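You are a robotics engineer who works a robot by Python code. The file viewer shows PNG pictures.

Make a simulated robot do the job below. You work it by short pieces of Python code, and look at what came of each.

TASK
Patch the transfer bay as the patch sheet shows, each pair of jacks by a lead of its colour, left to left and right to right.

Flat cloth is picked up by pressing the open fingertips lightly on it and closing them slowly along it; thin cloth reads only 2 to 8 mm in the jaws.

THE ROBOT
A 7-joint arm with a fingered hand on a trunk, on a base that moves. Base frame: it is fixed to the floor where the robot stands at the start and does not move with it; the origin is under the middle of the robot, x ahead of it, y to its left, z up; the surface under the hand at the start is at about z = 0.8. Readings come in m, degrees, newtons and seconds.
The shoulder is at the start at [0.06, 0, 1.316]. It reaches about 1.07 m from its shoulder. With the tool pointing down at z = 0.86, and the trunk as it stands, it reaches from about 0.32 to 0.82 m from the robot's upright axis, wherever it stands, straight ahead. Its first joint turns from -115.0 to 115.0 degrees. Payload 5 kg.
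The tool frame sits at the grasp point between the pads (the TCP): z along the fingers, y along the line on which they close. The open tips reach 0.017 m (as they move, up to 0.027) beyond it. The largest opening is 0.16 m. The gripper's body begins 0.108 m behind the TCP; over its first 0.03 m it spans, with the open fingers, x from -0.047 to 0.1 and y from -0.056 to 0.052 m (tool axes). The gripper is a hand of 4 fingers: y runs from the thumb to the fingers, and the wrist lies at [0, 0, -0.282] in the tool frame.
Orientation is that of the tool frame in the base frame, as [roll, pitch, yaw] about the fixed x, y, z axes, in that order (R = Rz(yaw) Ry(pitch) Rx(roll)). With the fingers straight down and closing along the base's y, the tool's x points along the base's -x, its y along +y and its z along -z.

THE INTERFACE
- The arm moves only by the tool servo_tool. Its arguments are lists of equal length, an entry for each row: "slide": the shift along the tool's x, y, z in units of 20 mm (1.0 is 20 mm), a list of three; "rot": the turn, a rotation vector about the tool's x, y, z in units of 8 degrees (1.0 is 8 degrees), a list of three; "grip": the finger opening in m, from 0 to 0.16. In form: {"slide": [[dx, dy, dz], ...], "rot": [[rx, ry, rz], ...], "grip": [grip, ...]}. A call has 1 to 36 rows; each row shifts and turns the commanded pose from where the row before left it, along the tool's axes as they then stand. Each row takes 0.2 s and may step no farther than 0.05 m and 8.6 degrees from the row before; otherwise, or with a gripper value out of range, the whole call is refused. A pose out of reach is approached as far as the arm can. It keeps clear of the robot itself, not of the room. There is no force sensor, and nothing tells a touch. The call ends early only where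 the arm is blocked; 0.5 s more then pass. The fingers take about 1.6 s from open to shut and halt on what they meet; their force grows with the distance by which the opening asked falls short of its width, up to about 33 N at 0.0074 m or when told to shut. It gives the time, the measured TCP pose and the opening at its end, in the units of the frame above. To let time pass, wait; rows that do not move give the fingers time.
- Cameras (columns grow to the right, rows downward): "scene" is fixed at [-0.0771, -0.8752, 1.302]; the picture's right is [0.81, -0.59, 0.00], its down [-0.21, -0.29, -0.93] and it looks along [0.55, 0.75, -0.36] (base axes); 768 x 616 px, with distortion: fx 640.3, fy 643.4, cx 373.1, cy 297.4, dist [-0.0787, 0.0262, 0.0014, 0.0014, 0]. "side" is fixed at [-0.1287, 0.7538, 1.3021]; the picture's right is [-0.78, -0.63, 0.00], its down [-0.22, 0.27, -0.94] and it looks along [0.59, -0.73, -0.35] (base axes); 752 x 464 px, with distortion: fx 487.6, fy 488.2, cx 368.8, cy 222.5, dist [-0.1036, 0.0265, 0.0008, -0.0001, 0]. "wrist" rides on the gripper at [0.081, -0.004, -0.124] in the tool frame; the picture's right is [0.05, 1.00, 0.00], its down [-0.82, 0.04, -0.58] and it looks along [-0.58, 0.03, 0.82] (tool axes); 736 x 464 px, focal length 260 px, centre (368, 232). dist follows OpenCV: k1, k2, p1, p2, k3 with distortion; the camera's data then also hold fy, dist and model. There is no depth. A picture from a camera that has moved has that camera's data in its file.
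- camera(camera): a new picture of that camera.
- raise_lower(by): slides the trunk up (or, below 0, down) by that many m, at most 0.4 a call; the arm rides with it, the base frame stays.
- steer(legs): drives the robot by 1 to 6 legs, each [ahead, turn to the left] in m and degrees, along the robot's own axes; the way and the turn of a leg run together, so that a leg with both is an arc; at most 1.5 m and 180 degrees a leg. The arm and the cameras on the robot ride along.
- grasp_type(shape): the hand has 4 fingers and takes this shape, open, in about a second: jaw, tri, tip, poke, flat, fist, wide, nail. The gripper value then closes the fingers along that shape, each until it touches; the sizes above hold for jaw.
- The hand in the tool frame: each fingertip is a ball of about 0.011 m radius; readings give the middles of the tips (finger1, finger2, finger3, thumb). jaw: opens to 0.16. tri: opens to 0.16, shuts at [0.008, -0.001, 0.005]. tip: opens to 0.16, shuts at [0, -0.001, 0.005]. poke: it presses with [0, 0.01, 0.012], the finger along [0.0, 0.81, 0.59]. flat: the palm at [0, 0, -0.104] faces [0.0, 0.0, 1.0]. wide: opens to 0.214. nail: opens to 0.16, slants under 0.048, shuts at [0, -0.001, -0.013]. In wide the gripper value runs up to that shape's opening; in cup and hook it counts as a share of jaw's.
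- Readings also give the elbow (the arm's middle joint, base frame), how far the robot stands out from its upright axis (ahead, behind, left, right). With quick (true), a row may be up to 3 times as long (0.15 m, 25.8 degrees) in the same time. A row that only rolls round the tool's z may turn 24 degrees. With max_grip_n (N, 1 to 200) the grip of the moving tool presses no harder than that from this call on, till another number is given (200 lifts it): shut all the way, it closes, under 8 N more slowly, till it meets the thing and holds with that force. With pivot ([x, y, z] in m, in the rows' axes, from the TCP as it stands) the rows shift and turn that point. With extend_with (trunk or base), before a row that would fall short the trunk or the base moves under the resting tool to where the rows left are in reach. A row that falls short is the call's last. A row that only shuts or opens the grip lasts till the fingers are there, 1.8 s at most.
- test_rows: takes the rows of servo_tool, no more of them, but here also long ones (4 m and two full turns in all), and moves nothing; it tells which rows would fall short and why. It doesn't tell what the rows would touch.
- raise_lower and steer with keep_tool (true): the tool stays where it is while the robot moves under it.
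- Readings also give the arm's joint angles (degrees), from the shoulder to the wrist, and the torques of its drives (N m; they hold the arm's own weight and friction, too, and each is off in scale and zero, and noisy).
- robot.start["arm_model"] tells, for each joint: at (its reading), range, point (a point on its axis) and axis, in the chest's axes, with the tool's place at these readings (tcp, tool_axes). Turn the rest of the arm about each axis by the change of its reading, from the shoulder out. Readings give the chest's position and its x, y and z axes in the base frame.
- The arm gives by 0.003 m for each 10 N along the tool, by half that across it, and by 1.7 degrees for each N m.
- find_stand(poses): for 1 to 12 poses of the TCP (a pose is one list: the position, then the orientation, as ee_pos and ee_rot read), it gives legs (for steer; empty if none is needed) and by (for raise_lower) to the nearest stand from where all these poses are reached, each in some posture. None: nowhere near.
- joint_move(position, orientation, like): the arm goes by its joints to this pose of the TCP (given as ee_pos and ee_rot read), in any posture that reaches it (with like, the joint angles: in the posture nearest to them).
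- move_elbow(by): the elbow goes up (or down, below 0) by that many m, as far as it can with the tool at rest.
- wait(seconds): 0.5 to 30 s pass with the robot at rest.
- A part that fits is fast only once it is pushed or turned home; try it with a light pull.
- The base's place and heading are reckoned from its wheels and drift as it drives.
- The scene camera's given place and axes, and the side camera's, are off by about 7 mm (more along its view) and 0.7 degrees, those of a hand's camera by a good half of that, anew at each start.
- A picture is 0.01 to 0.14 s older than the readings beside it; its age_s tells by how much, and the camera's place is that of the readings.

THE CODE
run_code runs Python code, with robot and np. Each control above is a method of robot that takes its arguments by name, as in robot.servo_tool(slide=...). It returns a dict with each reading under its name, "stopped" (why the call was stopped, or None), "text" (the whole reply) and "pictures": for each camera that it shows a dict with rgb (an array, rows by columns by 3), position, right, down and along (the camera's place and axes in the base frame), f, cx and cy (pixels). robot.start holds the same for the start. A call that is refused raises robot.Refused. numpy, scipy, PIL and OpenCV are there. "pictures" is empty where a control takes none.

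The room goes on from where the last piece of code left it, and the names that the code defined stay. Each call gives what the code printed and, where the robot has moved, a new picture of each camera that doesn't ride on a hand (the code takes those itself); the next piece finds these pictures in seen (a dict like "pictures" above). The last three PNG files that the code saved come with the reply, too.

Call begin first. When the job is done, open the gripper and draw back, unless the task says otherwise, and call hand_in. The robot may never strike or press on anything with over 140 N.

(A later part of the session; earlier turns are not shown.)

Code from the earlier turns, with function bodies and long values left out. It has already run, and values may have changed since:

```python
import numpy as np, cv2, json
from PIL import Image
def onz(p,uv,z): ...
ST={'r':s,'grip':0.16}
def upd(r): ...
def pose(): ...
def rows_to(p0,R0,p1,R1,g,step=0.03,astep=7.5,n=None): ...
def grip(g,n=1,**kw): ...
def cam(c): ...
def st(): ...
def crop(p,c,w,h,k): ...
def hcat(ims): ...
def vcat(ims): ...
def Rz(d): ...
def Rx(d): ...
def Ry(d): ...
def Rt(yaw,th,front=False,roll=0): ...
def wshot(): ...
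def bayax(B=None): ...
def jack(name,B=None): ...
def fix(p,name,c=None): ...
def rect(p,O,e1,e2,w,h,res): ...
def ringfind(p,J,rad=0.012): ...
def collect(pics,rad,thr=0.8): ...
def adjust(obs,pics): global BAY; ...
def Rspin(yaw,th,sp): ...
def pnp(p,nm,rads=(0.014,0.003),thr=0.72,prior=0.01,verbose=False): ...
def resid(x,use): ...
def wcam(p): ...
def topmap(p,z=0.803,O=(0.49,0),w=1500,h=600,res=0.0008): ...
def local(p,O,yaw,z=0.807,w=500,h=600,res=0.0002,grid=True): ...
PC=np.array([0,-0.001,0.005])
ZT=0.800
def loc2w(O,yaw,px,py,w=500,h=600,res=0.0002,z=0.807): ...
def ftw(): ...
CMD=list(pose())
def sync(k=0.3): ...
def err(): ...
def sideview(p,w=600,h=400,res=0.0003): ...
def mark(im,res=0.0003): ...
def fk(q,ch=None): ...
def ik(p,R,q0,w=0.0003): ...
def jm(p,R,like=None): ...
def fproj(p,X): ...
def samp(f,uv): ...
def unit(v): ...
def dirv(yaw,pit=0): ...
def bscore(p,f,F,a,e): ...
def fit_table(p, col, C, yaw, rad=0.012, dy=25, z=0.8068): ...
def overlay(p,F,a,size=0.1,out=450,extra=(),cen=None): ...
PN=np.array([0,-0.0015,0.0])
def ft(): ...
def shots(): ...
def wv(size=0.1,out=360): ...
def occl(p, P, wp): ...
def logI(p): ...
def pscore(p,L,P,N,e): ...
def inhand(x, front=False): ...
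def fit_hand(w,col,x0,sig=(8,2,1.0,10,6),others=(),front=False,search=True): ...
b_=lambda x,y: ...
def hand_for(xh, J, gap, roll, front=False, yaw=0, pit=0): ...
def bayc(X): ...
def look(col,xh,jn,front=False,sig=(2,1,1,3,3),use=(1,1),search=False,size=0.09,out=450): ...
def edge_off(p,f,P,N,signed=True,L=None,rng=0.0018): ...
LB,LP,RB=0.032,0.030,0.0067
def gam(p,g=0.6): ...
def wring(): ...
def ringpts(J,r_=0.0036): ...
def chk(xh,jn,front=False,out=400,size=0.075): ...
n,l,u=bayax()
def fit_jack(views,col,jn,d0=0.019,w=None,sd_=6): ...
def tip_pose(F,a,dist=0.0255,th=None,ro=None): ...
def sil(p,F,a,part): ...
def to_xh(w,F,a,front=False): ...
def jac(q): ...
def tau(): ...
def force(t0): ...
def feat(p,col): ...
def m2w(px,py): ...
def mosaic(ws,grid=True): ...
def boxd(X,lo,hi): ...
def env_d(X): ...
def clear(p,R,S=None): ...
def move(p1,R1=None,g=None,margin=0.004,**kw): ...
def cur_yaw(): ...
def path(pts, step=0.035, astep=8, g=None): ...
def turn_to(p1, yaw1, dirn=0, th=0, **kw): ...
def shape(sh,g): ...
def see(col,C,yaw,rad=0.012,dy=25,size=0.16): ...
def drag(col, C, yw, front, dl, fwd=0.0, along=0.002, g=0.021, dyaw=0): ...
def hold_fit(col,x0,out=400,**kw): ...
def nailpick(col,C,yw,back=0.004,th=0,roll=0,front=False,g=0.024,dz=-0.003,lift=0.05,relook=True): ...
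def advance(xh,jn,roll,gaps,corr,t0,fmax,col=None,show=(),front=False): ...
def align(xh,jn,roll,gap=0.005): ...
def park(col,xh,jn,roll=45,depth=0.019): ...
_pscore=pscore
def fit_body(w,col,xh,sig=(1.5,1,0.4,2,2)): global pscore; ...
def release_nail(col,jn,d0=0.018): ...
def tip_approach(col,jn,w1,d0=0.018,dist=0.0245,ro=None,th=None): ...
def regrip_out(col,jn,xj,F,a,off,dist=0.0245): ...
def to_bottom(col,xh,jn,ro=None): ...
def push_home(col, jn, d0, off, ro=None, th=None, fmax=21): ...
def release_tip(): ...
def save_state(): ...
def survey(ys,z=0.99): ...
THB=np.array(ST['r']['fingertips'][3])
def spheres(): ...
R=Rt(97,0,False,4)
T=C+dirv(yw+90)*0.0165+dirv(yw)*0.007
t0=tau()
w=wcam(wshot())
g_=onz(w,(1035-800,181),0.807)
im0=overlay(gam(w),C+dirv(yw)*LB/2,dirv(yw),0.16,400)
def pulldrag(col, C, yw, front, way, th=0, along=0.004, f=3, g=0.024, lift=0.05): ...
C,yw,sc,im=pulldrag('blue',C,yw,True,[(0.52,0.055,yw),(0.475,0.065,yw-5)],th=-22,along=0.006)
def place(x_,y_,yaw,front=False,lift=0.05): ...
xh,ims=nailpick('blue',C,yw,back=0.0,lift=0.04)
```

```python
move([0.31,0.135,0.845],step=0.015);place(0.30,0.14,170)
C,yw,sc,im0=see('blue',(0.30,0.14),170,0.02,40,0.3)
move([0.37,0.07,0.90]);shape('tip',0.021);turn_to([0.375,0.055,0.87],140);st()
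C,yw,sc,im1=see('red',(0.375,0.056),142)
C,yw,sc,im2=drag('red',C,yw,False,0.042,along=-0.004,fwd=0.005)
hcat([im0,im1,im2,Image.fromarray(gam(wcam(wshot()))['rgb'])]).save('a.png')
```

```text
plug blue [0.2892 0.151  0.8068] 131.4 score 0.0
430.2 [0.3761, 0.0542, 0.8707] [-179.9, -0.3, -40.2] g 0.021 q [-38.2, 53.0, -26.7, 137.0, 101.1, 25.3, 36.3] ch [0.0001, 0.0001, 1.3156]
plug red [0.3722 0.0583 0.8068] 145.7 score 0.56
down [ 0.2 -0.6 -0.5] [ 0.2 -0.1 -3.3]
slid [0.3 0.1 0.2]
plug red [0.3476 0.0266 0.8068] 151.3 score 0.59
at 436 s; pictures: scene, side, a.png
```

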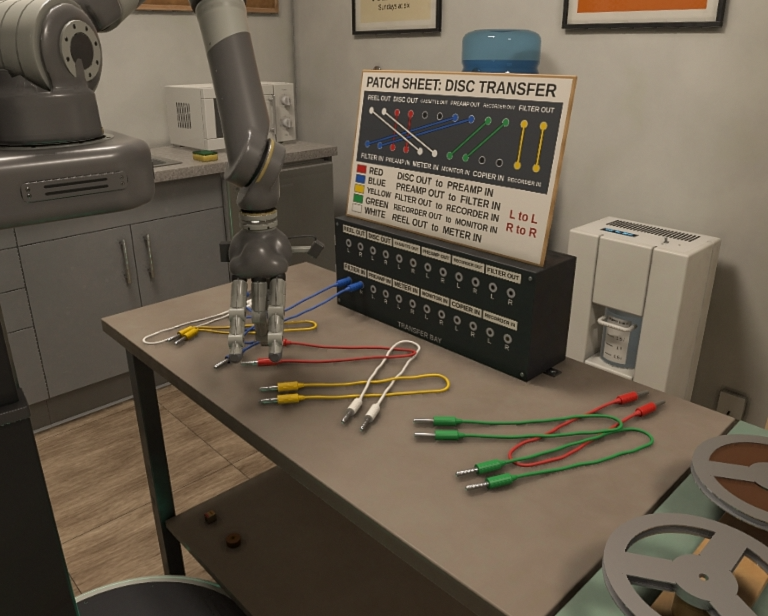

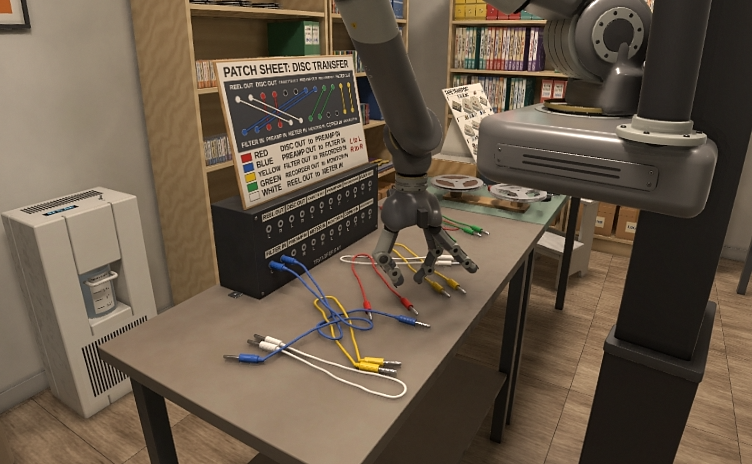

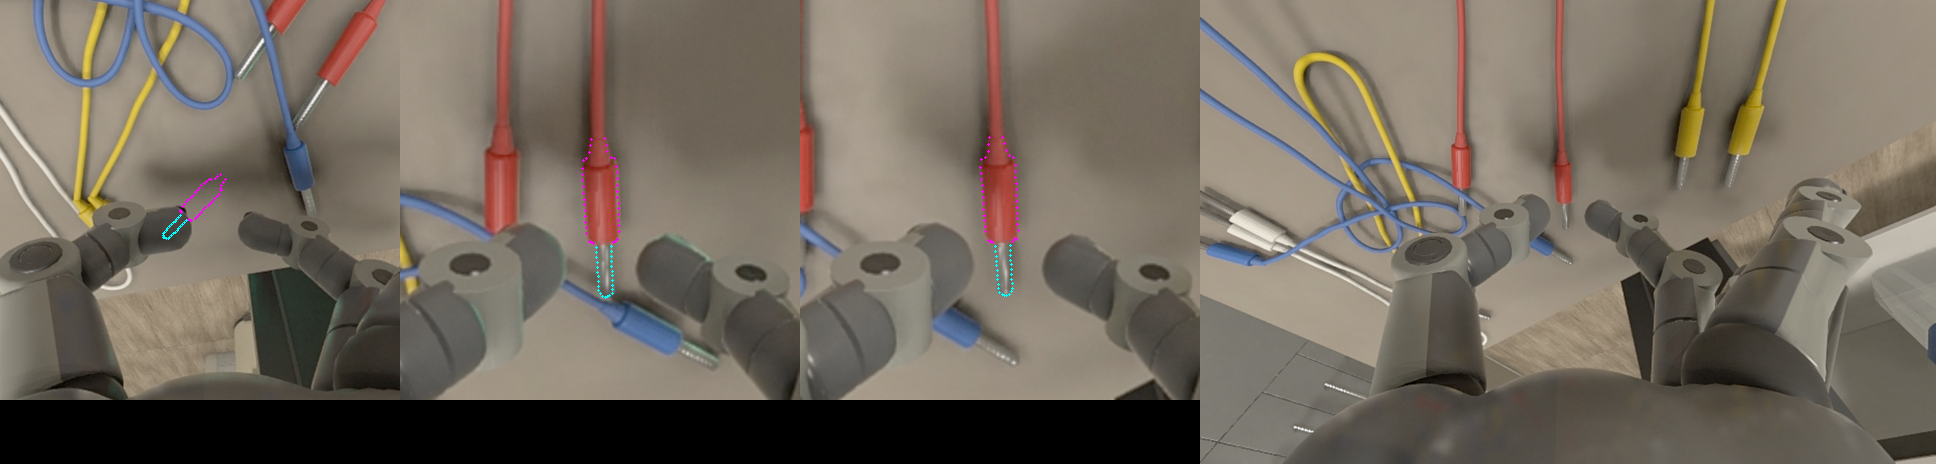

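```python
def fit_hand2(w,col,x0,sig=(3,1,0.4,4,4),front=False):
    # body first (colour), then body and pin together
    global pscore
    pscore=lambda p,L,P,N,e:np.zeros(len(P))
    try: xb,sb,_=fit_hand(w,col,x0,sig=sig,front=front,search=True)
    finally: pscore=_pscore
    x,sco,Fa=fit_hand(w,col,(xb+np.array(x0)*[0,0,0,1,0]-xb*[0,0,0,1,0]),sig=(1.5,1,0.4,sig[3],1.5),front=front,search=False)
    return x,sco,Fa,xb
def hold_fit(col,x0,out=400,sig=(3,1,0.4,4,4),front=False):
    w=wcam(wshot());x,sco,(F,a),xb=fit_hand2(w,col,x0,sig,front);print('in hand',x.round(1),round(sco,1),'body only',xb.round(1),'w',ST['r']['grip_width'])
    return x,overlay(gam(w),F,a,0.09,out,cen=F+a*0.002)
move([0.39,0.07,0.90]);shape('nail',0.024)
C,yw=np.array([0.399,0.088,0.8068]),143
xh,ims=nailpick('red',C,yw)
move([0.41,0.05,0.93],step=0.02);turn_to([0.43,0.02,0.94],7,1,astep=7);st()
xh,im=hold_fit('red',xh);ims.append(im);hcat(ims).save('a.png')
```

```text
plug red [0.3978 0.0877 0.8068] 136.4 score 0.61
down z 0.7973 [1.4 0.3 0.3] [0.2 1.1 6.1] [0.8123 0.8092 0.8096 0.8115]
shut 0.0146
lift 0.0083
t 448.6 w 0.0066 [ -0.1  13.  -11.4] [ -0.1 -16.7 -15.2] idle [30.6 95.2  5.1] [-29.8  95.2   3.7]
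in hand [19.8 -1.4 -7.2  4.7  2.9] 44.6 body only [20.  -1.6 -7.4  6.8  1.9] w 0.0066
458.5 [0.4322, 0.0195, 0.9405] [-179.8, 0.1, -172.8] g 0.0059 q [2.7, 37.0, 6.1, 133.1, -24.2, 12.3, -77.4] ch [-0.0018, -0.0006, 1.3165]
in hand [18.4 -2.1 -7.1  1.2  3. ] 44.8 body only [19.6 -1.8 -7.2  7.3  2.7] w 0.0059
at 459 s; pictures: scene, side, a.png
```

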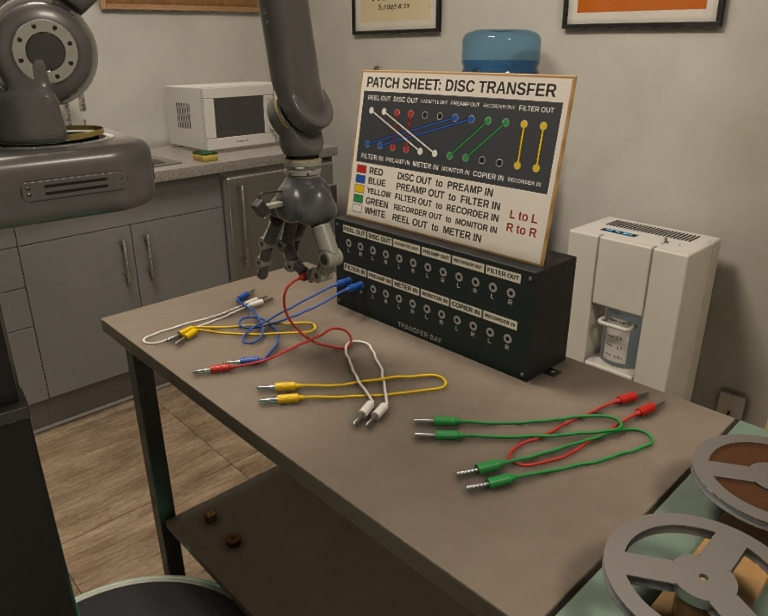

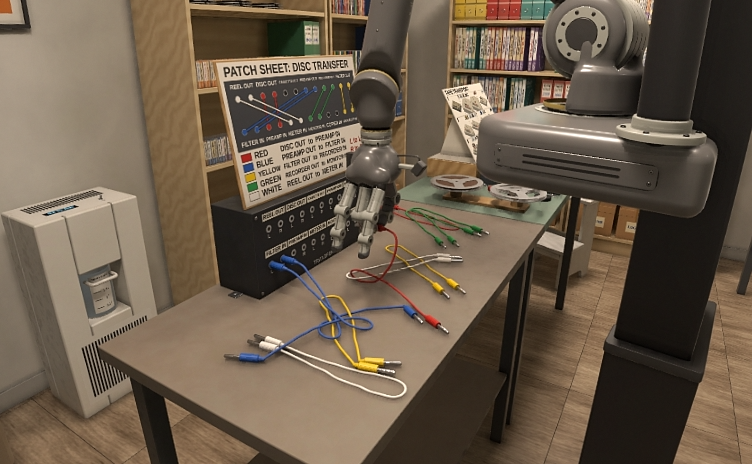

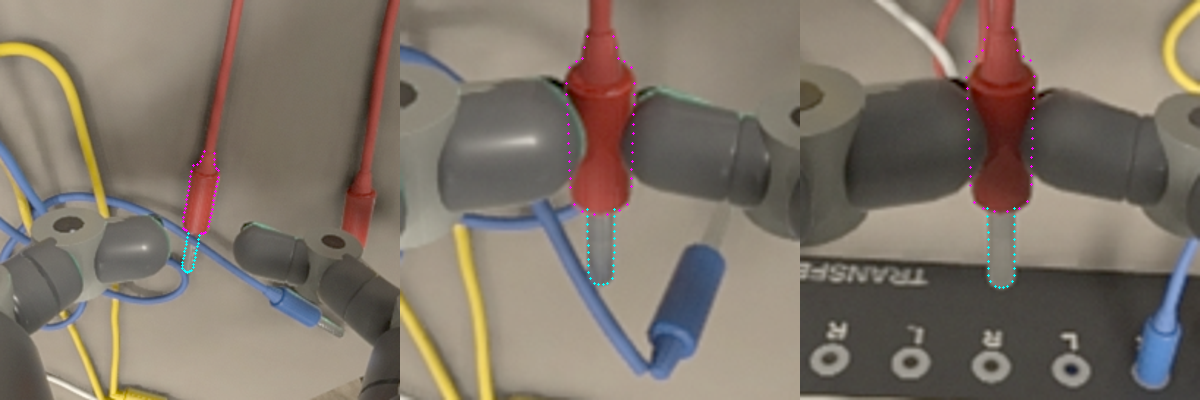

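```python
def do_park(col,xh,jn,roll=45):
    P,R=hand_for(xh,jack(jn),0.035,roll);move(P,R,step=0.015,astep=6,k=0.3)
    ok,d,ims,w=park(col,xh,jn,roll)
    if not ok or d@n<0.0145: hcat(ims).save('a.png');raise RuntimeError('park failed')
    return d@n,ims
def do_bottom(col,tj,bj,d0):
    w1=release_nail(col,tj);xj,F,a,off,ims=tip_approach(col,tj,w1,d0-0.001)
    xh,i2=regrip_out(col,tj,xj,F,a,off);ims+=i2;ST['xh']=xh
    ok,d,i2,w=to_bottom(col,xh,bj);ims+=i2[-1:]
    if not ok or d@n<0.014: hcat(ims).save('a.png');raise RuntimeError('bottom failed')
    off=release_tip();xj,i2=push_home(col,bj,d@n-0.0007,off);st()
    return ims[1:]+i2[1:]
d0,ims=do_park('red',xh,'T3')
i2=do_bottom('red','T3','B3',d0);vcat([hcat(ims),hcat(i2)]).save('a.png')
```

```text
nr 4 tip [-5.2  0.7  0.3] dir [-0.2  0.1] err [ 1.5 -0.2  1.5] w 0.0054 [0.74, -23.64, 11.11, -1.4, 0.99, 0.97, 0.09]
body check [ 0.4  0.2  0.1  1.8 -1.1] 17
1: tip [ 1.4 -0.1  0.1] F [-0. -0.  1.] | 5: tip [ 5.2  0.  -0.1] F [-0.  1. -1.] | 9: tip [9.5 0.1 0. ] F [-0.  1. -1.] | 15: tip [14.8 -0.5 -0.1] F [-3.  1. -1.] | 20: tip [18.6 -0.9 -0.7] F [-6.  1. -0.]
parked [18.4 -0.1  0.6] 48 off [-0.   0.7  0.7] 14
regrip [24.2 -1.   3.7 50.5  0.3] w 0.0102
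pull [1. 0. 0.] after [ 0.   0.   0.  -0.4 -0.5] 16
nr 8 tip [-4.4 -0.4  0.2] dir [-0. -0.] err [ 0.1 -1.5  1.1] w 0.0103 [0.87, -17.16, 10.72, 7.45, -0.66, -0.17, 0.15]
body check [-0.   0.1  0.3  0.1 -0.9] 15
1: tip [1.8 0.6 0.8] F [-2. -1.  1.] | 5: tip [6.6 0.1 0.6] F [ 1.  1. -1.] | 9: tip [9.5 0.1 0.2] F [-3. -1.  2.] | 15: tip [12.9  0.8  0.7] F [-8. -1.  2.] | 19: tip [17.5  0.9  0.5] F [-8. -3.  3.]
26: [-51.9  -0.2  -0.3] F [-13.  -1.   2.] w 5.6 | 32: [-44.8  -1.    0.3] F [-11.  -1.   2.] w 5.8 | 37: [-40.9  -0.8   0.1] F [-12.  -0.   0.] w 5.9 | 40: [-40.5  -0.6   0.2] F [-18.  -2.   1.] w 7.0 | 42: [-40.4  -0.5   0.3] F [-21.  -1.  -0.] w 7.1
HOME? B3 [29.7 -0.2  0.1] 19
502.5 [0.5327, 0.0502, 0.9342] [168.7, 24.7, -177.6] g 0.0213 q [35.1, 50.0, 34.4, 133.2, 27.8, -22.9, -127.2] ch [-0.0006, -0.0008, 1.3151]
at 502 s; pictures: scene, side, a.png
```

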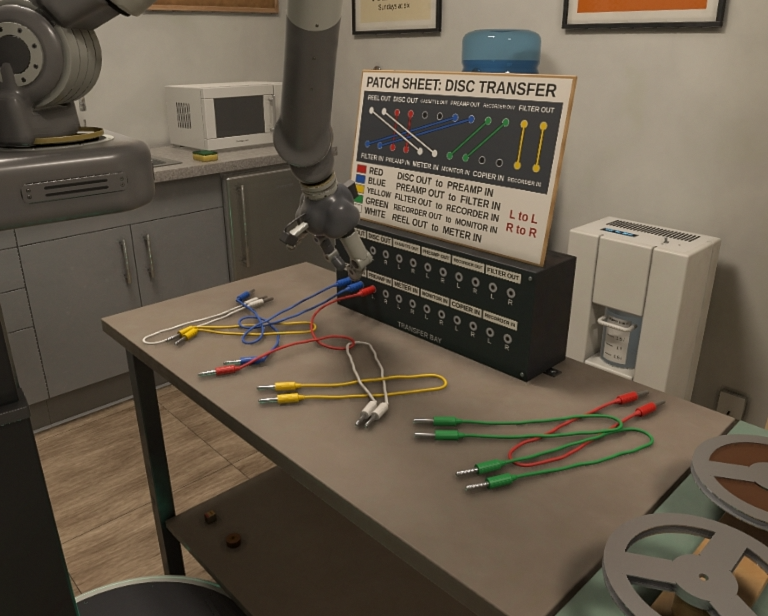

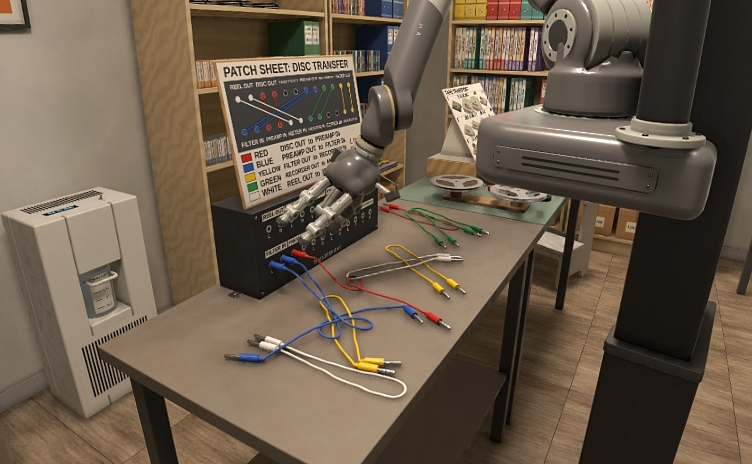

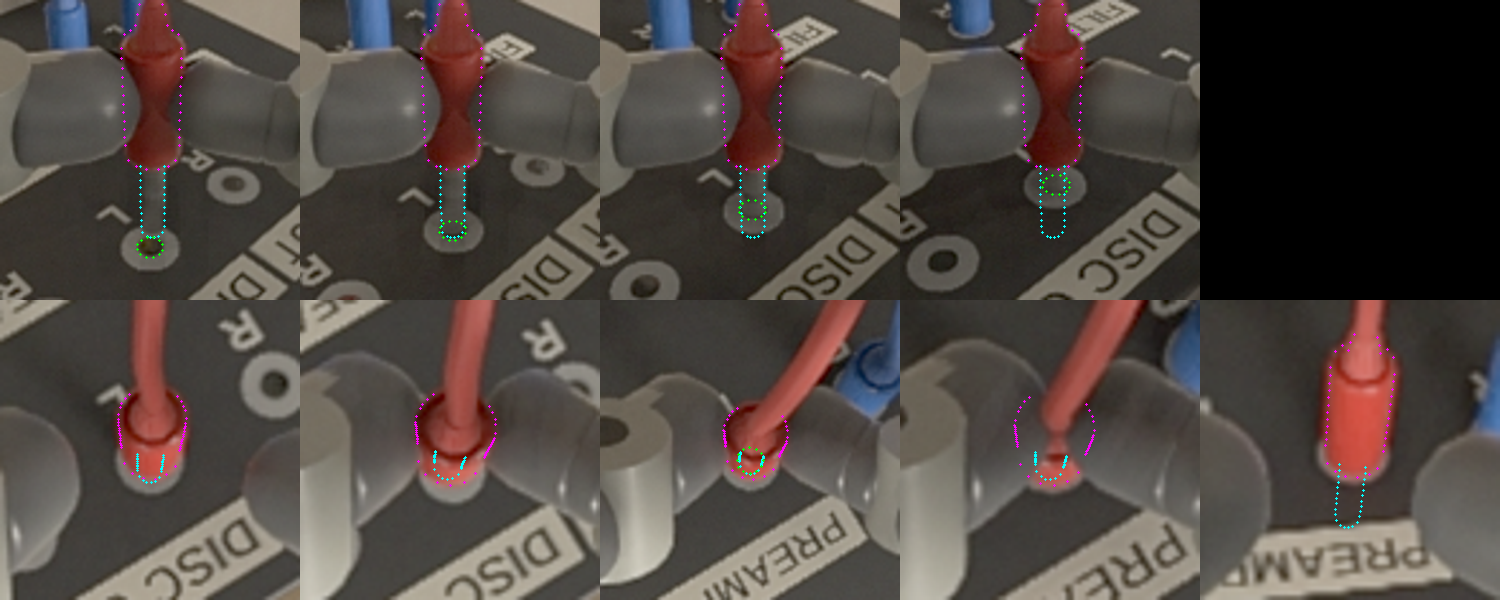

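```python
move([0.50,0.02,0.97],Rt(7,5));turn_to([0.48,-0.30,0.97],-173,-1);st()
move([0.62,-0.43,0.93],Rt(-3,18,True));move([0.72,-0.43,0.87],Rt(-3,18,True),k=0.3);st()
C,yw,sc,im1=see('red',(0.73,-0.425),-5,0.02)
hcat([im1,Image.fromarray(gam(wcam(wshot()))['rgb'])]).save('a.png')
```

```text
Traceback (most recent call last):
  File "code47", line 2, in <module>
    move([0.50,0.02,0.97],Rt(7,5));turn_to([0.48,-0.30,0.97],-173,-1);st()
                                   ~~~~~~~^^^^^^^^^^^^^^^^^^^^^^^^^^^
  File "code33", line 48, in turn_to
    path([(p0+(p1-p0)*(i+1)/k,Rt(y0+d*(i+1)/k,th*(i+1)/k)) for i in range(k)],**kw)
    ~~~~^^^^^^^^^^^^^^^^^^^^^^^^^^^^^^^^^^^^^^^^^^^^^^^^^^^^^^^^^^^^^^^^^^^^^^^^^^^
  File "code33", line 33, in path
    if min(c[1:])[0]<min(0.006,c[0][0]-0.0005): raise RuntimeError('clearance %s at %s'%(min(c),p1))
                                                ^^^^^^^^^^^^^^^^^^^^^^^^^^^^^^^^^^^^^^^^^^^^^^^^^^^^
RuntimeError: clearance (np.float64(0.003841437926387768), 15) at [ 0.49 -0.14  0.97]
at 504 s; pictures: scene, side
```

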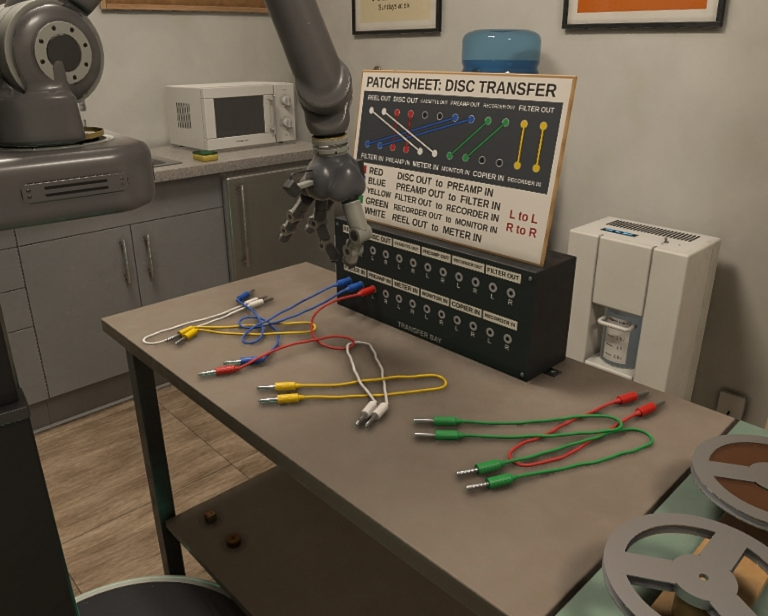

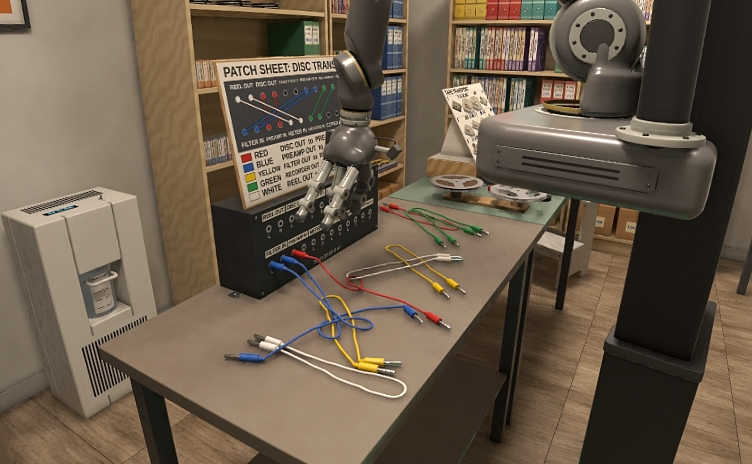

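```python
move([0.45,0.0,0.96],Rt(7,0));turn_to([0.46,-0.30,0.96],-173,-1);st()
move([0.62,-0.43,0.93],Rt(-3,18,True));move([0.72,-0.43,0.87],Rt(-3,18,True),k=0.3);st()
C,yw,sc,im1=see('red',(0.73,-0.425),-5,0.02)
hcat([im1,Image.fromarray(gam(wcam(wshot()))['rgb'])]).save('a.png')
```

```text
509.9 [0.4616, -0.3, 0.962] [-179.7, 0.0, 7.1] g 0.0213 q [-7.4, 61.9, -56.5, 111.0, 53.9, 60.4, -21.3] ch [-0.001, 0.0012, 1.3164]
513.0 [0.7203, -0.43, 0.8715] [179.9, -17.9, -2.8] g 0.0213 q [15.4, 87.9, -52.4, 52.1, 64.2, 63.5, 5.8] ch [-0.0006, -0.0003, 1.314]
plug red [ 0.7346 -0.42    0.8068] -11.5 score 0.54
at 513 s; pictures: scene, side, a.png
```

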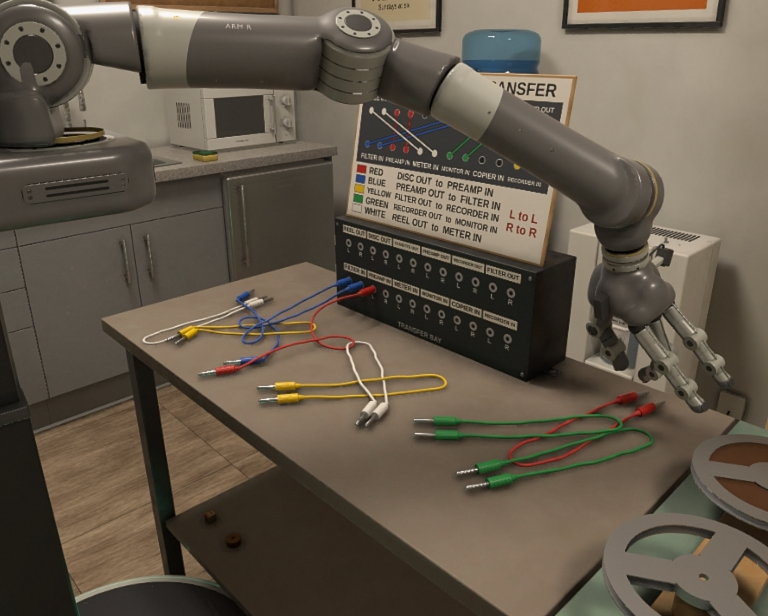

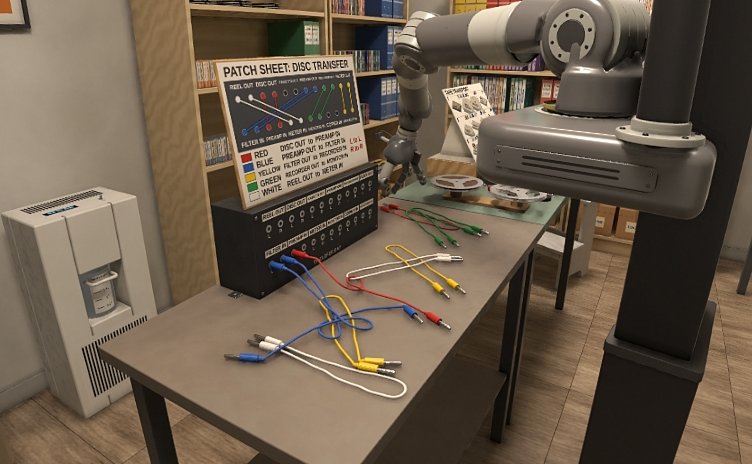

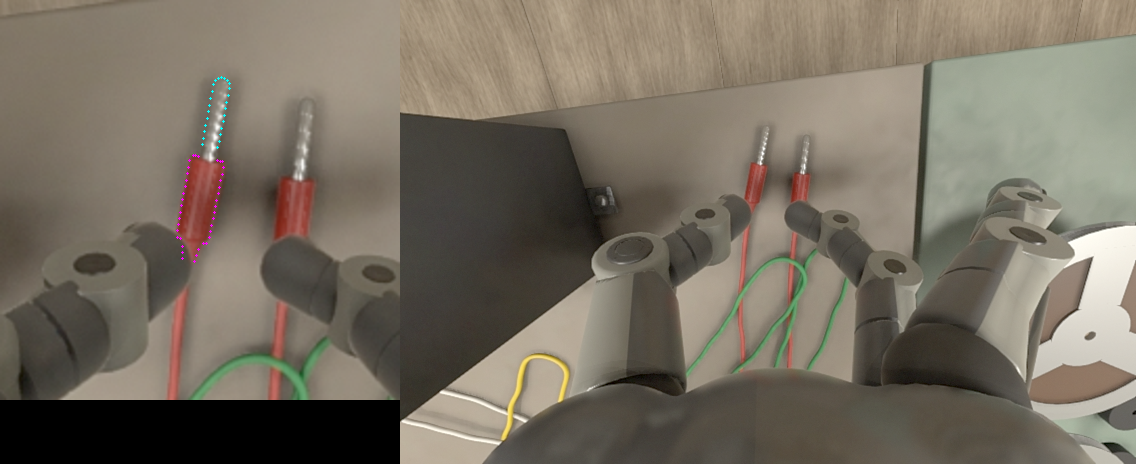

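```python
def pulldrag(col,C,yw,front,way,th=0,along=0.002,f=3,g=0.022,lift=0.05,roll=3,side=0.0):
    ro=-roll if front else roll
    a=dirv(yw);R=Rt(yw,th,front,ro);G=C+a*along+dirv(yw+90)*side;G[2]=ZT+0.0168
    move(G-R@PC+[0,0,0.04],R,g=g,k=0.3);t0=tau();move(G-R@PC,step=0.008);print('down',err()[0].round(1),force(t0).round(1))
    grip(0.0,max_grip_n=f);print('w',ST['r']['grip_width'],err()[0].round(1))
    for x_,y_,yy_ in way:
        R=Rt(yy_,th,front,ro);G=np.array([x_,y_,ZT+0.0168]);move(G-R@PC,R,step=0.012,astep=6);print('w',ST['r']['grip_width'],err()[0].round(1),force(t0).round(1))
    grip(g,max_grip_n=200);move(G-R@PC+[0,0,lift],step=0.015)
    return see(col,G-dirv(yy_)*along,yy_,0.02,40,0.25)
C,yw,sc,im=pulldrag('red',C,yw,True,[(0.72,-0.39,15),(0.675,-0.37,42)],th=17,roll=5,side=0.001);st()
hcat([im,Image.fromarray(gam(wcam(wshot()))['rgb'])]).save('a.png')
```

```text
down [ 1.7 -0.1  0.5] [0.6 0.  0.4]
w 0.0041 [ 2.  -0.5  0.5]
w 0.0015 [0.4 0.7 1.7] [ 0.9 -1.2  3.1]
w 0.0015 [1.7 0.2 3.2] [ 0.2 -1.6  3.8]
plug red [ 0.6931 -0.3741  0.8068] 23.0 score 0.6
522.6 [0.6754, -0.3713, 0.8732] [174.6, -16.9, 43.5] g 0.0227 q [15.0, 78.9, -41.6, 66.4, 58.2, 65.0, -47.4] ch [0.0006, 0.0005, 1.3104]
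at 523 s; pictures: scene, side, a.png
```

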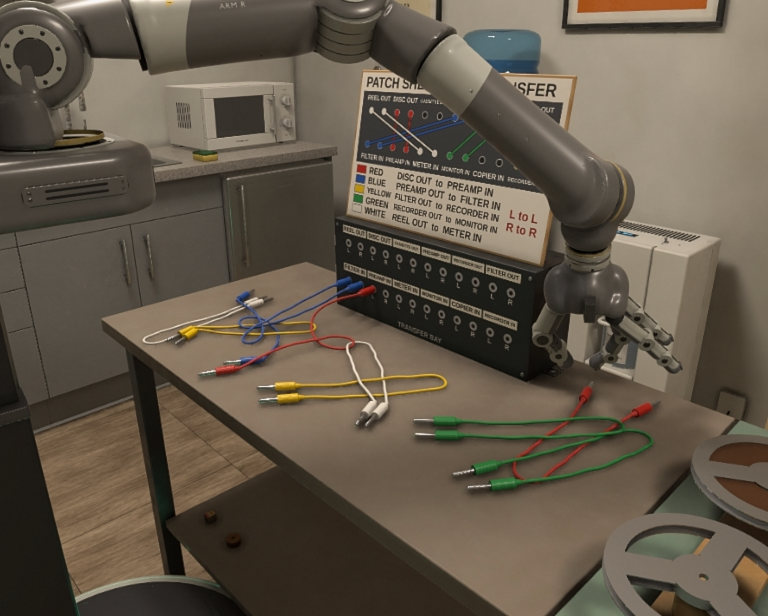

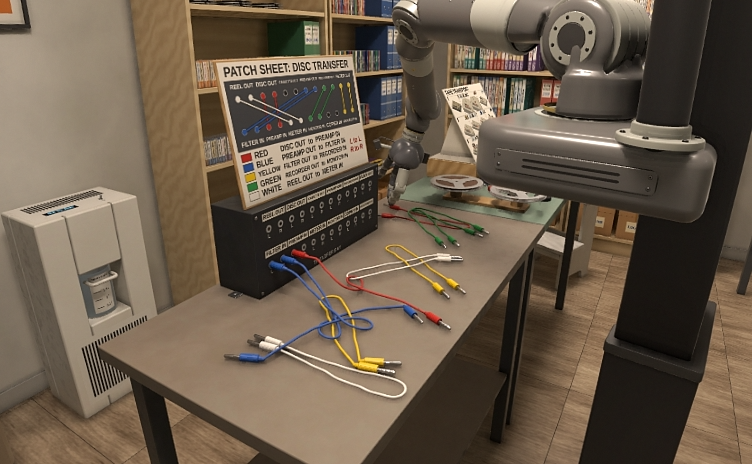

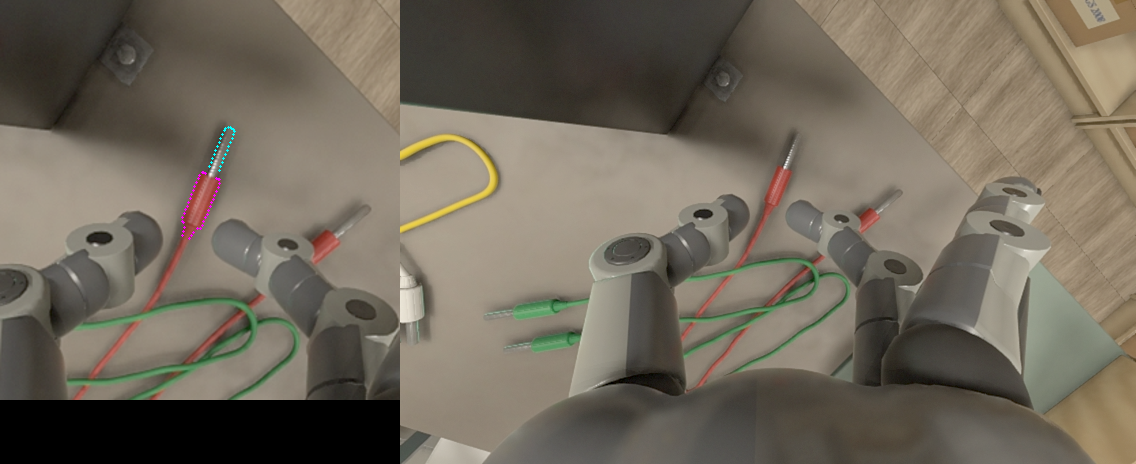

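```python
def rake(yaw,pts,roll=4,lift=0.055,z=0.0172):
    R=Rt(yaw,0,False,roll);THB=np.array([0,-0.092,0.004]);T=np.array([pts[0][0],pts[0][1],ZT+z])
    move(T-R@THB+[0,0,0.035],R,g=0.16,k=0.3);t0=tau();move(T-R@THB,step=0.007,margin=0);print('down',err()[0].round(1),force(t0).round(1))
    for x_,y_ in pts[1:]:
        T0=T;T=np.array([x_,y_,ZT+z]);move(T-R@THB,step=0.007,margin=0)
    T=T-unit(T-T0)*0.004;move(T-R@THB);move(T-R@THB+[0,0,lift],step=0.015)
move([0.58,-0.39,0.93],Rt(30,0,True));turn_to([0.56,-0.38,0.92],75,-1);st()
p0=C+dirv(yw-90)*0.019-dirv(yw)*0.006
rake(75,[p0[:2],(0.680,-0.363),(0.655,-0.345),(0.625,-0.335)])
move([0.59,-0.33,0.88],Rt(70,0),g=0.024);w=wcam(wshot());st()
hcat([local(w,(0.62,-0.35),0,res=0.0005,w=500,h=464,grid=False),Image.fromarray(gam(w)['rgb'])]).save('a.png')
```

```text
527.9 [0.5632, -0.3804, 0.9199] [180.0, -0.3, -105.3] g 0.0227 q [-3.7, 88.6, -75.1, 83.0, 60.2, 89.5, 90.2] ch [-0.001, -0.001, 1.3002]
down [ 0.5 -0.  -1.4] [-0.7  0.3  0.6]
538.1 [0.5886, -0.3294, 0.8816] [180.0, 0.3, -109.8] g 0.1204 q [-8.0, 89.8, -70.8, 82.5, 62.8, 84.4, 101.5] ch [-0.0013, -0.0013, 1.3002]
at 539 s; pictures: scene, side, a.png
```

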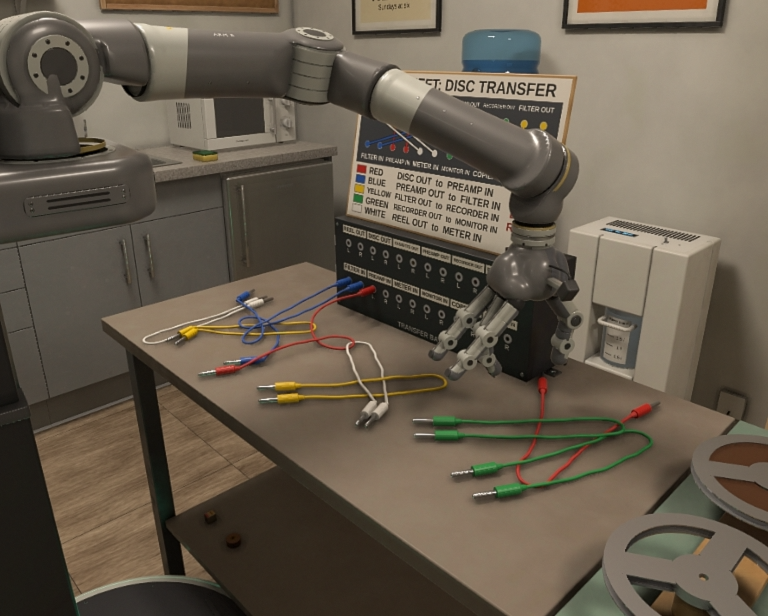

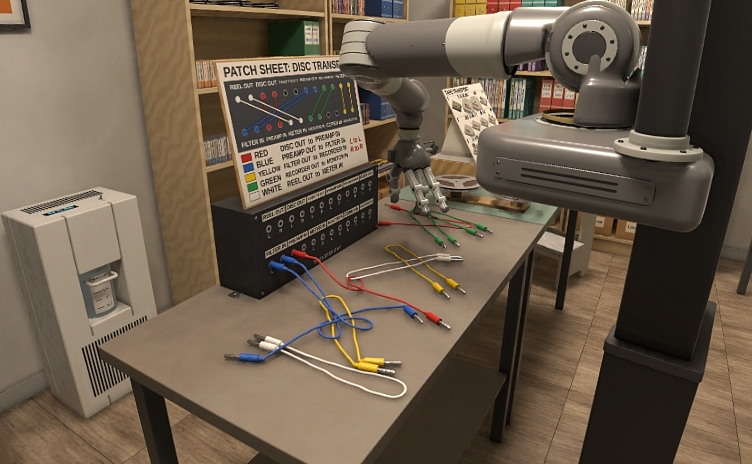

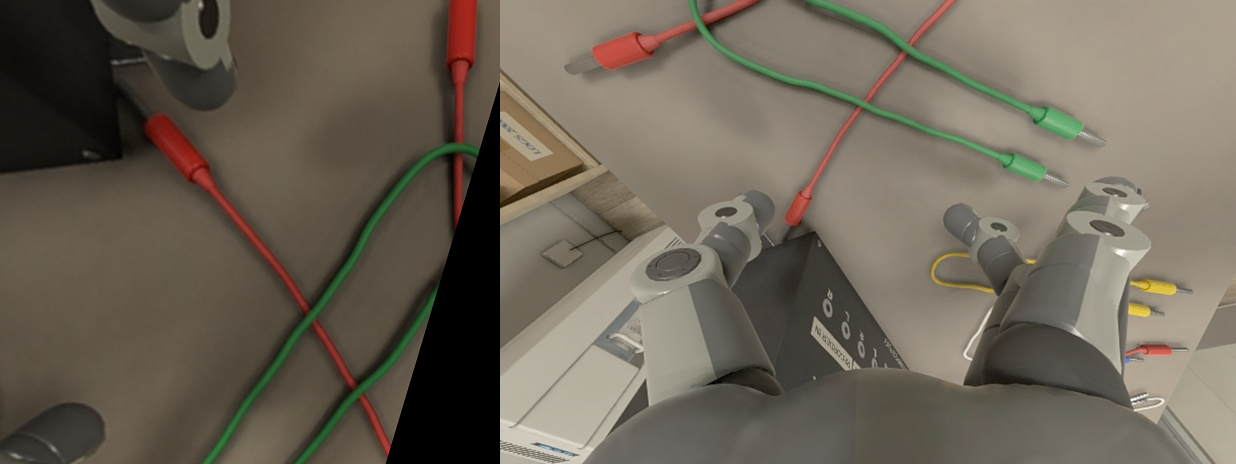

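```python
move([0.54,-0.38,0.97]);turn_to([0.50,-0.38,1.05],0,-1);st()
q,e=ik(*CMD,[50,45,15,100,-15,35,-130]);print(q,e);jm(CMD[0],CMD[1],q)
def trunk(by):
    r=upd(robot.raise_lower(by=by));CMD[0]=CMD[0]+[0,0,by];print('trunk',r['chest position'],err()[0]);sync(0.6)
trunk(-0.13);shape('nail',0.024)
def reach(p,R):
    sl,ro,gr=rows_to(*CMD,np.array(p,float),R,ST['grip'],0.1,20);print(robot.test_rows(slide=sl,rot=ro,grip=gr)['text'][:400])
reach([0.72,-0.455,0.797],Rt(-5,10))
move([0.68,-0.45,0.87],Rt(-5,12),k=0.3);st()
C,yw,sc,im1=see('red',(0.727,-0.455),-5,0.02)
hcat([im1,Image.fromarray(gam(wcam(wshot()))['rgb'])]).save('a.png')
```

```text
543.3 [0.4977, -0.3789, 1.0495] [179.9, 0.3, -179.8] g 0.0236 q [-7.6, 81.8, -87.0, 96.1, 49.8, 104.1, 149.2] ch [-0.0011, -0.0013, 1.3002]
[  49.0791   39.0472   11.2167   95.8478  -23.9007   53.6705 -137.8014] 2.411550713945373e-05
jm [ 0.375  0.725 -0.475] [-0.0251  0.075  -0.0501] [49.8, 39.1, 12.1, 95.8, -24.7, 53.8, -137.3]
trunk [0.0002, 0.0002, 1.1705] [ 0.075 -0.875  1.025]
every row is in reach
fingertips at the last pose, as now bent (base frame): [[0.699, -0.328, 0.806], [0.719, -0.434, 0.809], [0.758, -0.335, 0.813], [0.715, -0.479, 0.81]]
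559.6 [0.6793, -0.4493, 0.8685] [179.7, 11.8, 175.1] g 0.0237 q [44.9, 63.0, 13.2, 59.0, -21.7, 57.3, -136.4] ch [-0.0002, 0.0004, 1.1705]
plug red [ 0.7182 -0.4556  0.8068] -2.7 score 0.5
at 560 s; pictures: scene, side, a.png
```

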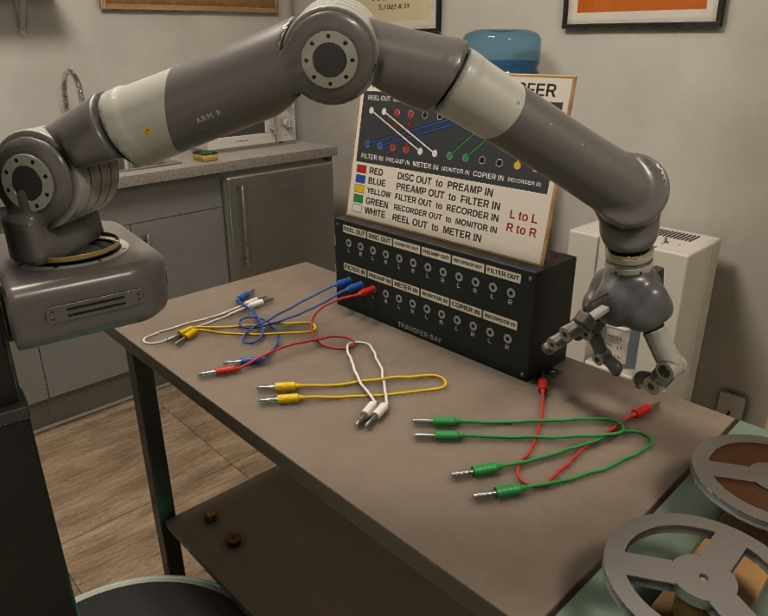

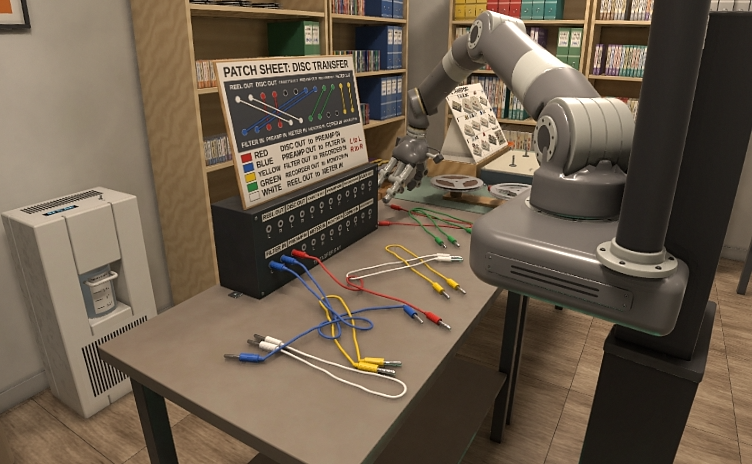

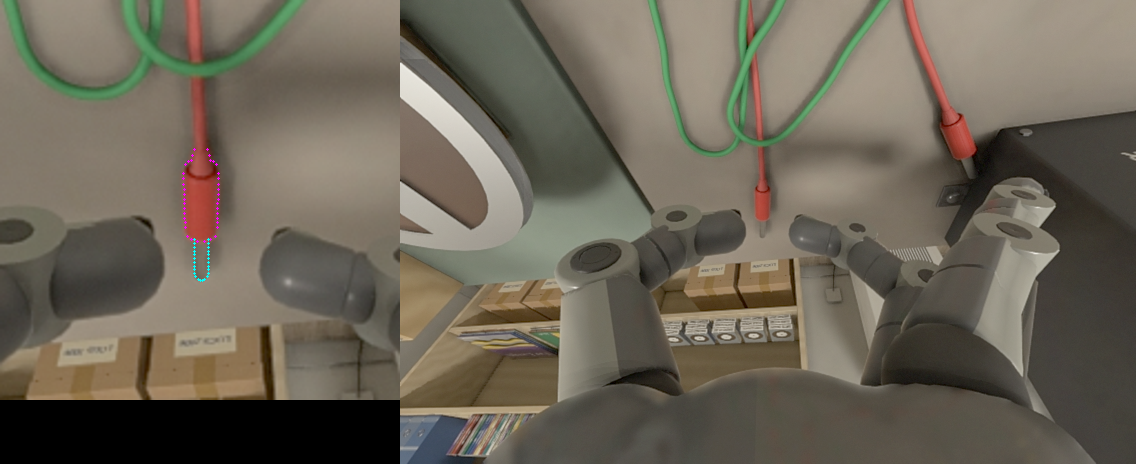

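```python
xh,ims=nailpick('red',C,yw,th=8,roll=1,back=0.003);st()
move([0.66,-0.45,0.93],Rt(0,5),step=0.015);move([0.58,-0.42,1.0],Rt(5,0),step=0.015);ft()
hcat(ims).save('a.png')
```

```text
plug red [ 0.7178 -0.4566  0.8068] -3.4 score 0.54
down z 0.7984 [-0.4  0.1  1.4] [ 0.3 -0.   2.2] [0.8114 0.81   0.8194 0.8116]
shut 0.0125
lift 0.0082
t 566.1 w 0.0051 [  0.1  11.8 -11.7] [ -0.6 -17.1 -13.9] idle [30.  95.   3.9] [-29.7  95.1   4.2]
in hand [21.3 -2.4 -7.3  6.8  0.1] 42.3 body only [21.3 -2.4 -7.4  9.9  0. ] w 0.0051
566.1 [0.7142, -0.453, 0.8495] [179.0, 7.9, 176.7] g 0.0051 q [39.8, 75.4, 10.7, 35.5, -26.5, 74.7, -143.1] ch [0.0001, 0.0003, 1.1704]
t 570.4 w 0.0051 [  0.1  11.8 -11.7] [ -0.6 -17.1 -13.9] idle [30.  95.   3.9] [-29.7  95.1   4.2]
at 570 s; pictures: scene, side, a.png
```

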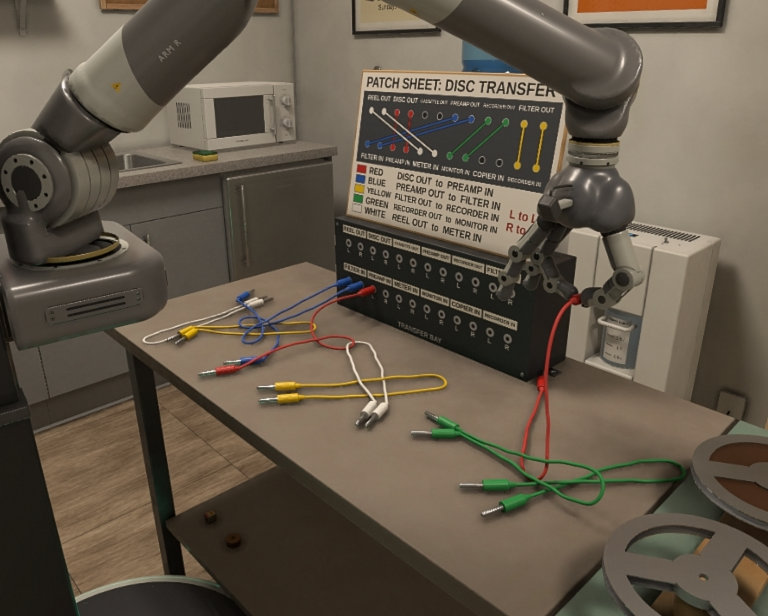

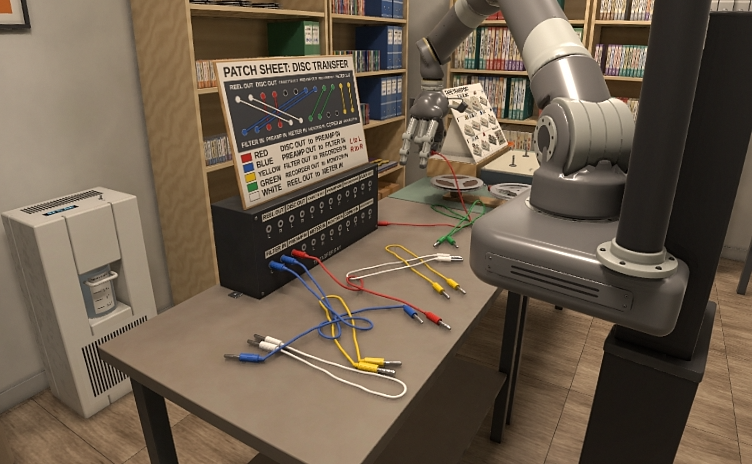

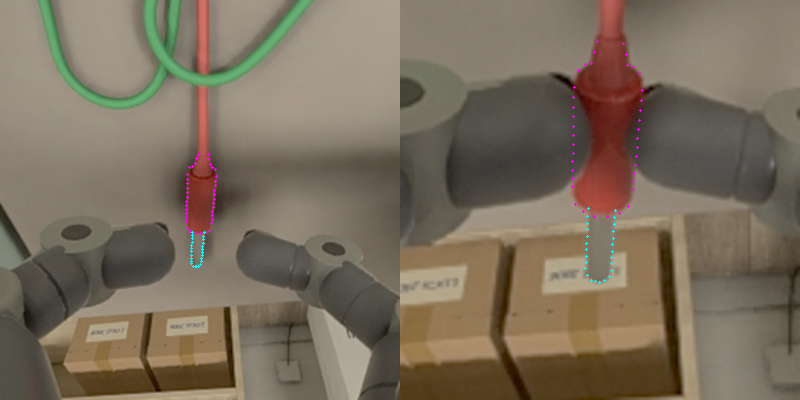

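```python
move([0.52,-0.38,1.10],Rt(7,0),step=0.02);trunk(0.145);move([0.50,-0.36,1.36],step=0.015);upd(robot.wait(seconds=2));st();ft()
```

```text
trunk [0.0006, 0.0003, 1.3141] [0.1 2.4 0.2]
579.3 [0.4997, -0.3599, 1.3608] [179.8, 0.1, -173.1] g 0.005 q [47.5, 20.9, 11.1, 78.0, -33.7, 97.9, -163.4] ch [0.0006, 0.0002, 1.3141]
t 579.3 w 0.005 [  0.1  11.8 -11.7] [ -0.6 -17.1 -13.9] idle [30.  95.   3.9] [-29.7  95.1   4.2]
at 580 s; pictures: scene, side
```

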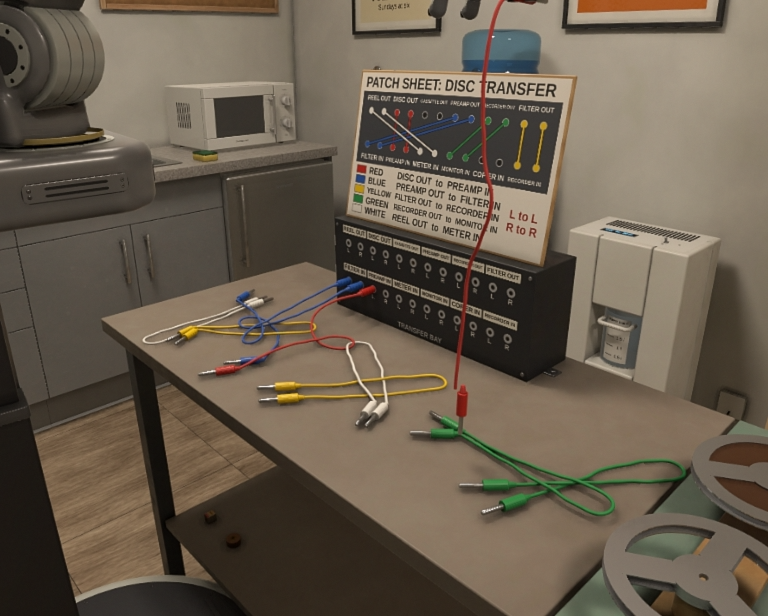

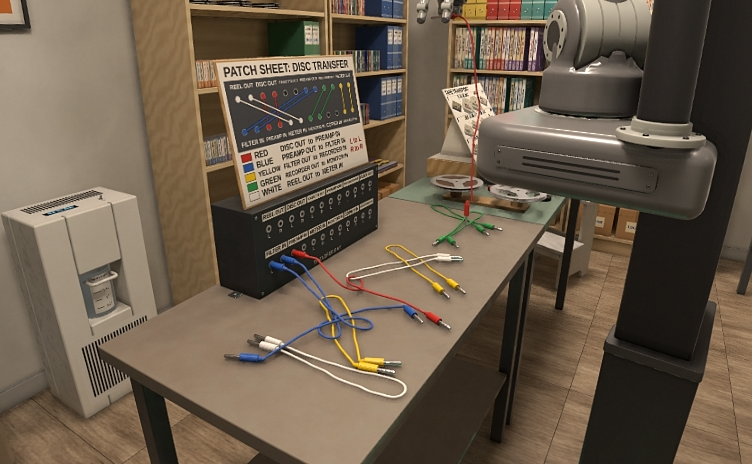

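```python
ims=[crop(seen['scene'],(460,400),80,120,4)]
for i in range(3):
    upd(robot.wait(seconds=1.3));ims.append(crop(cam('scene'),(460,400),80,120,4))
hcat(ims).save('a.png')
```

```text
at 589 s; pictures: scene, side, a.png
```

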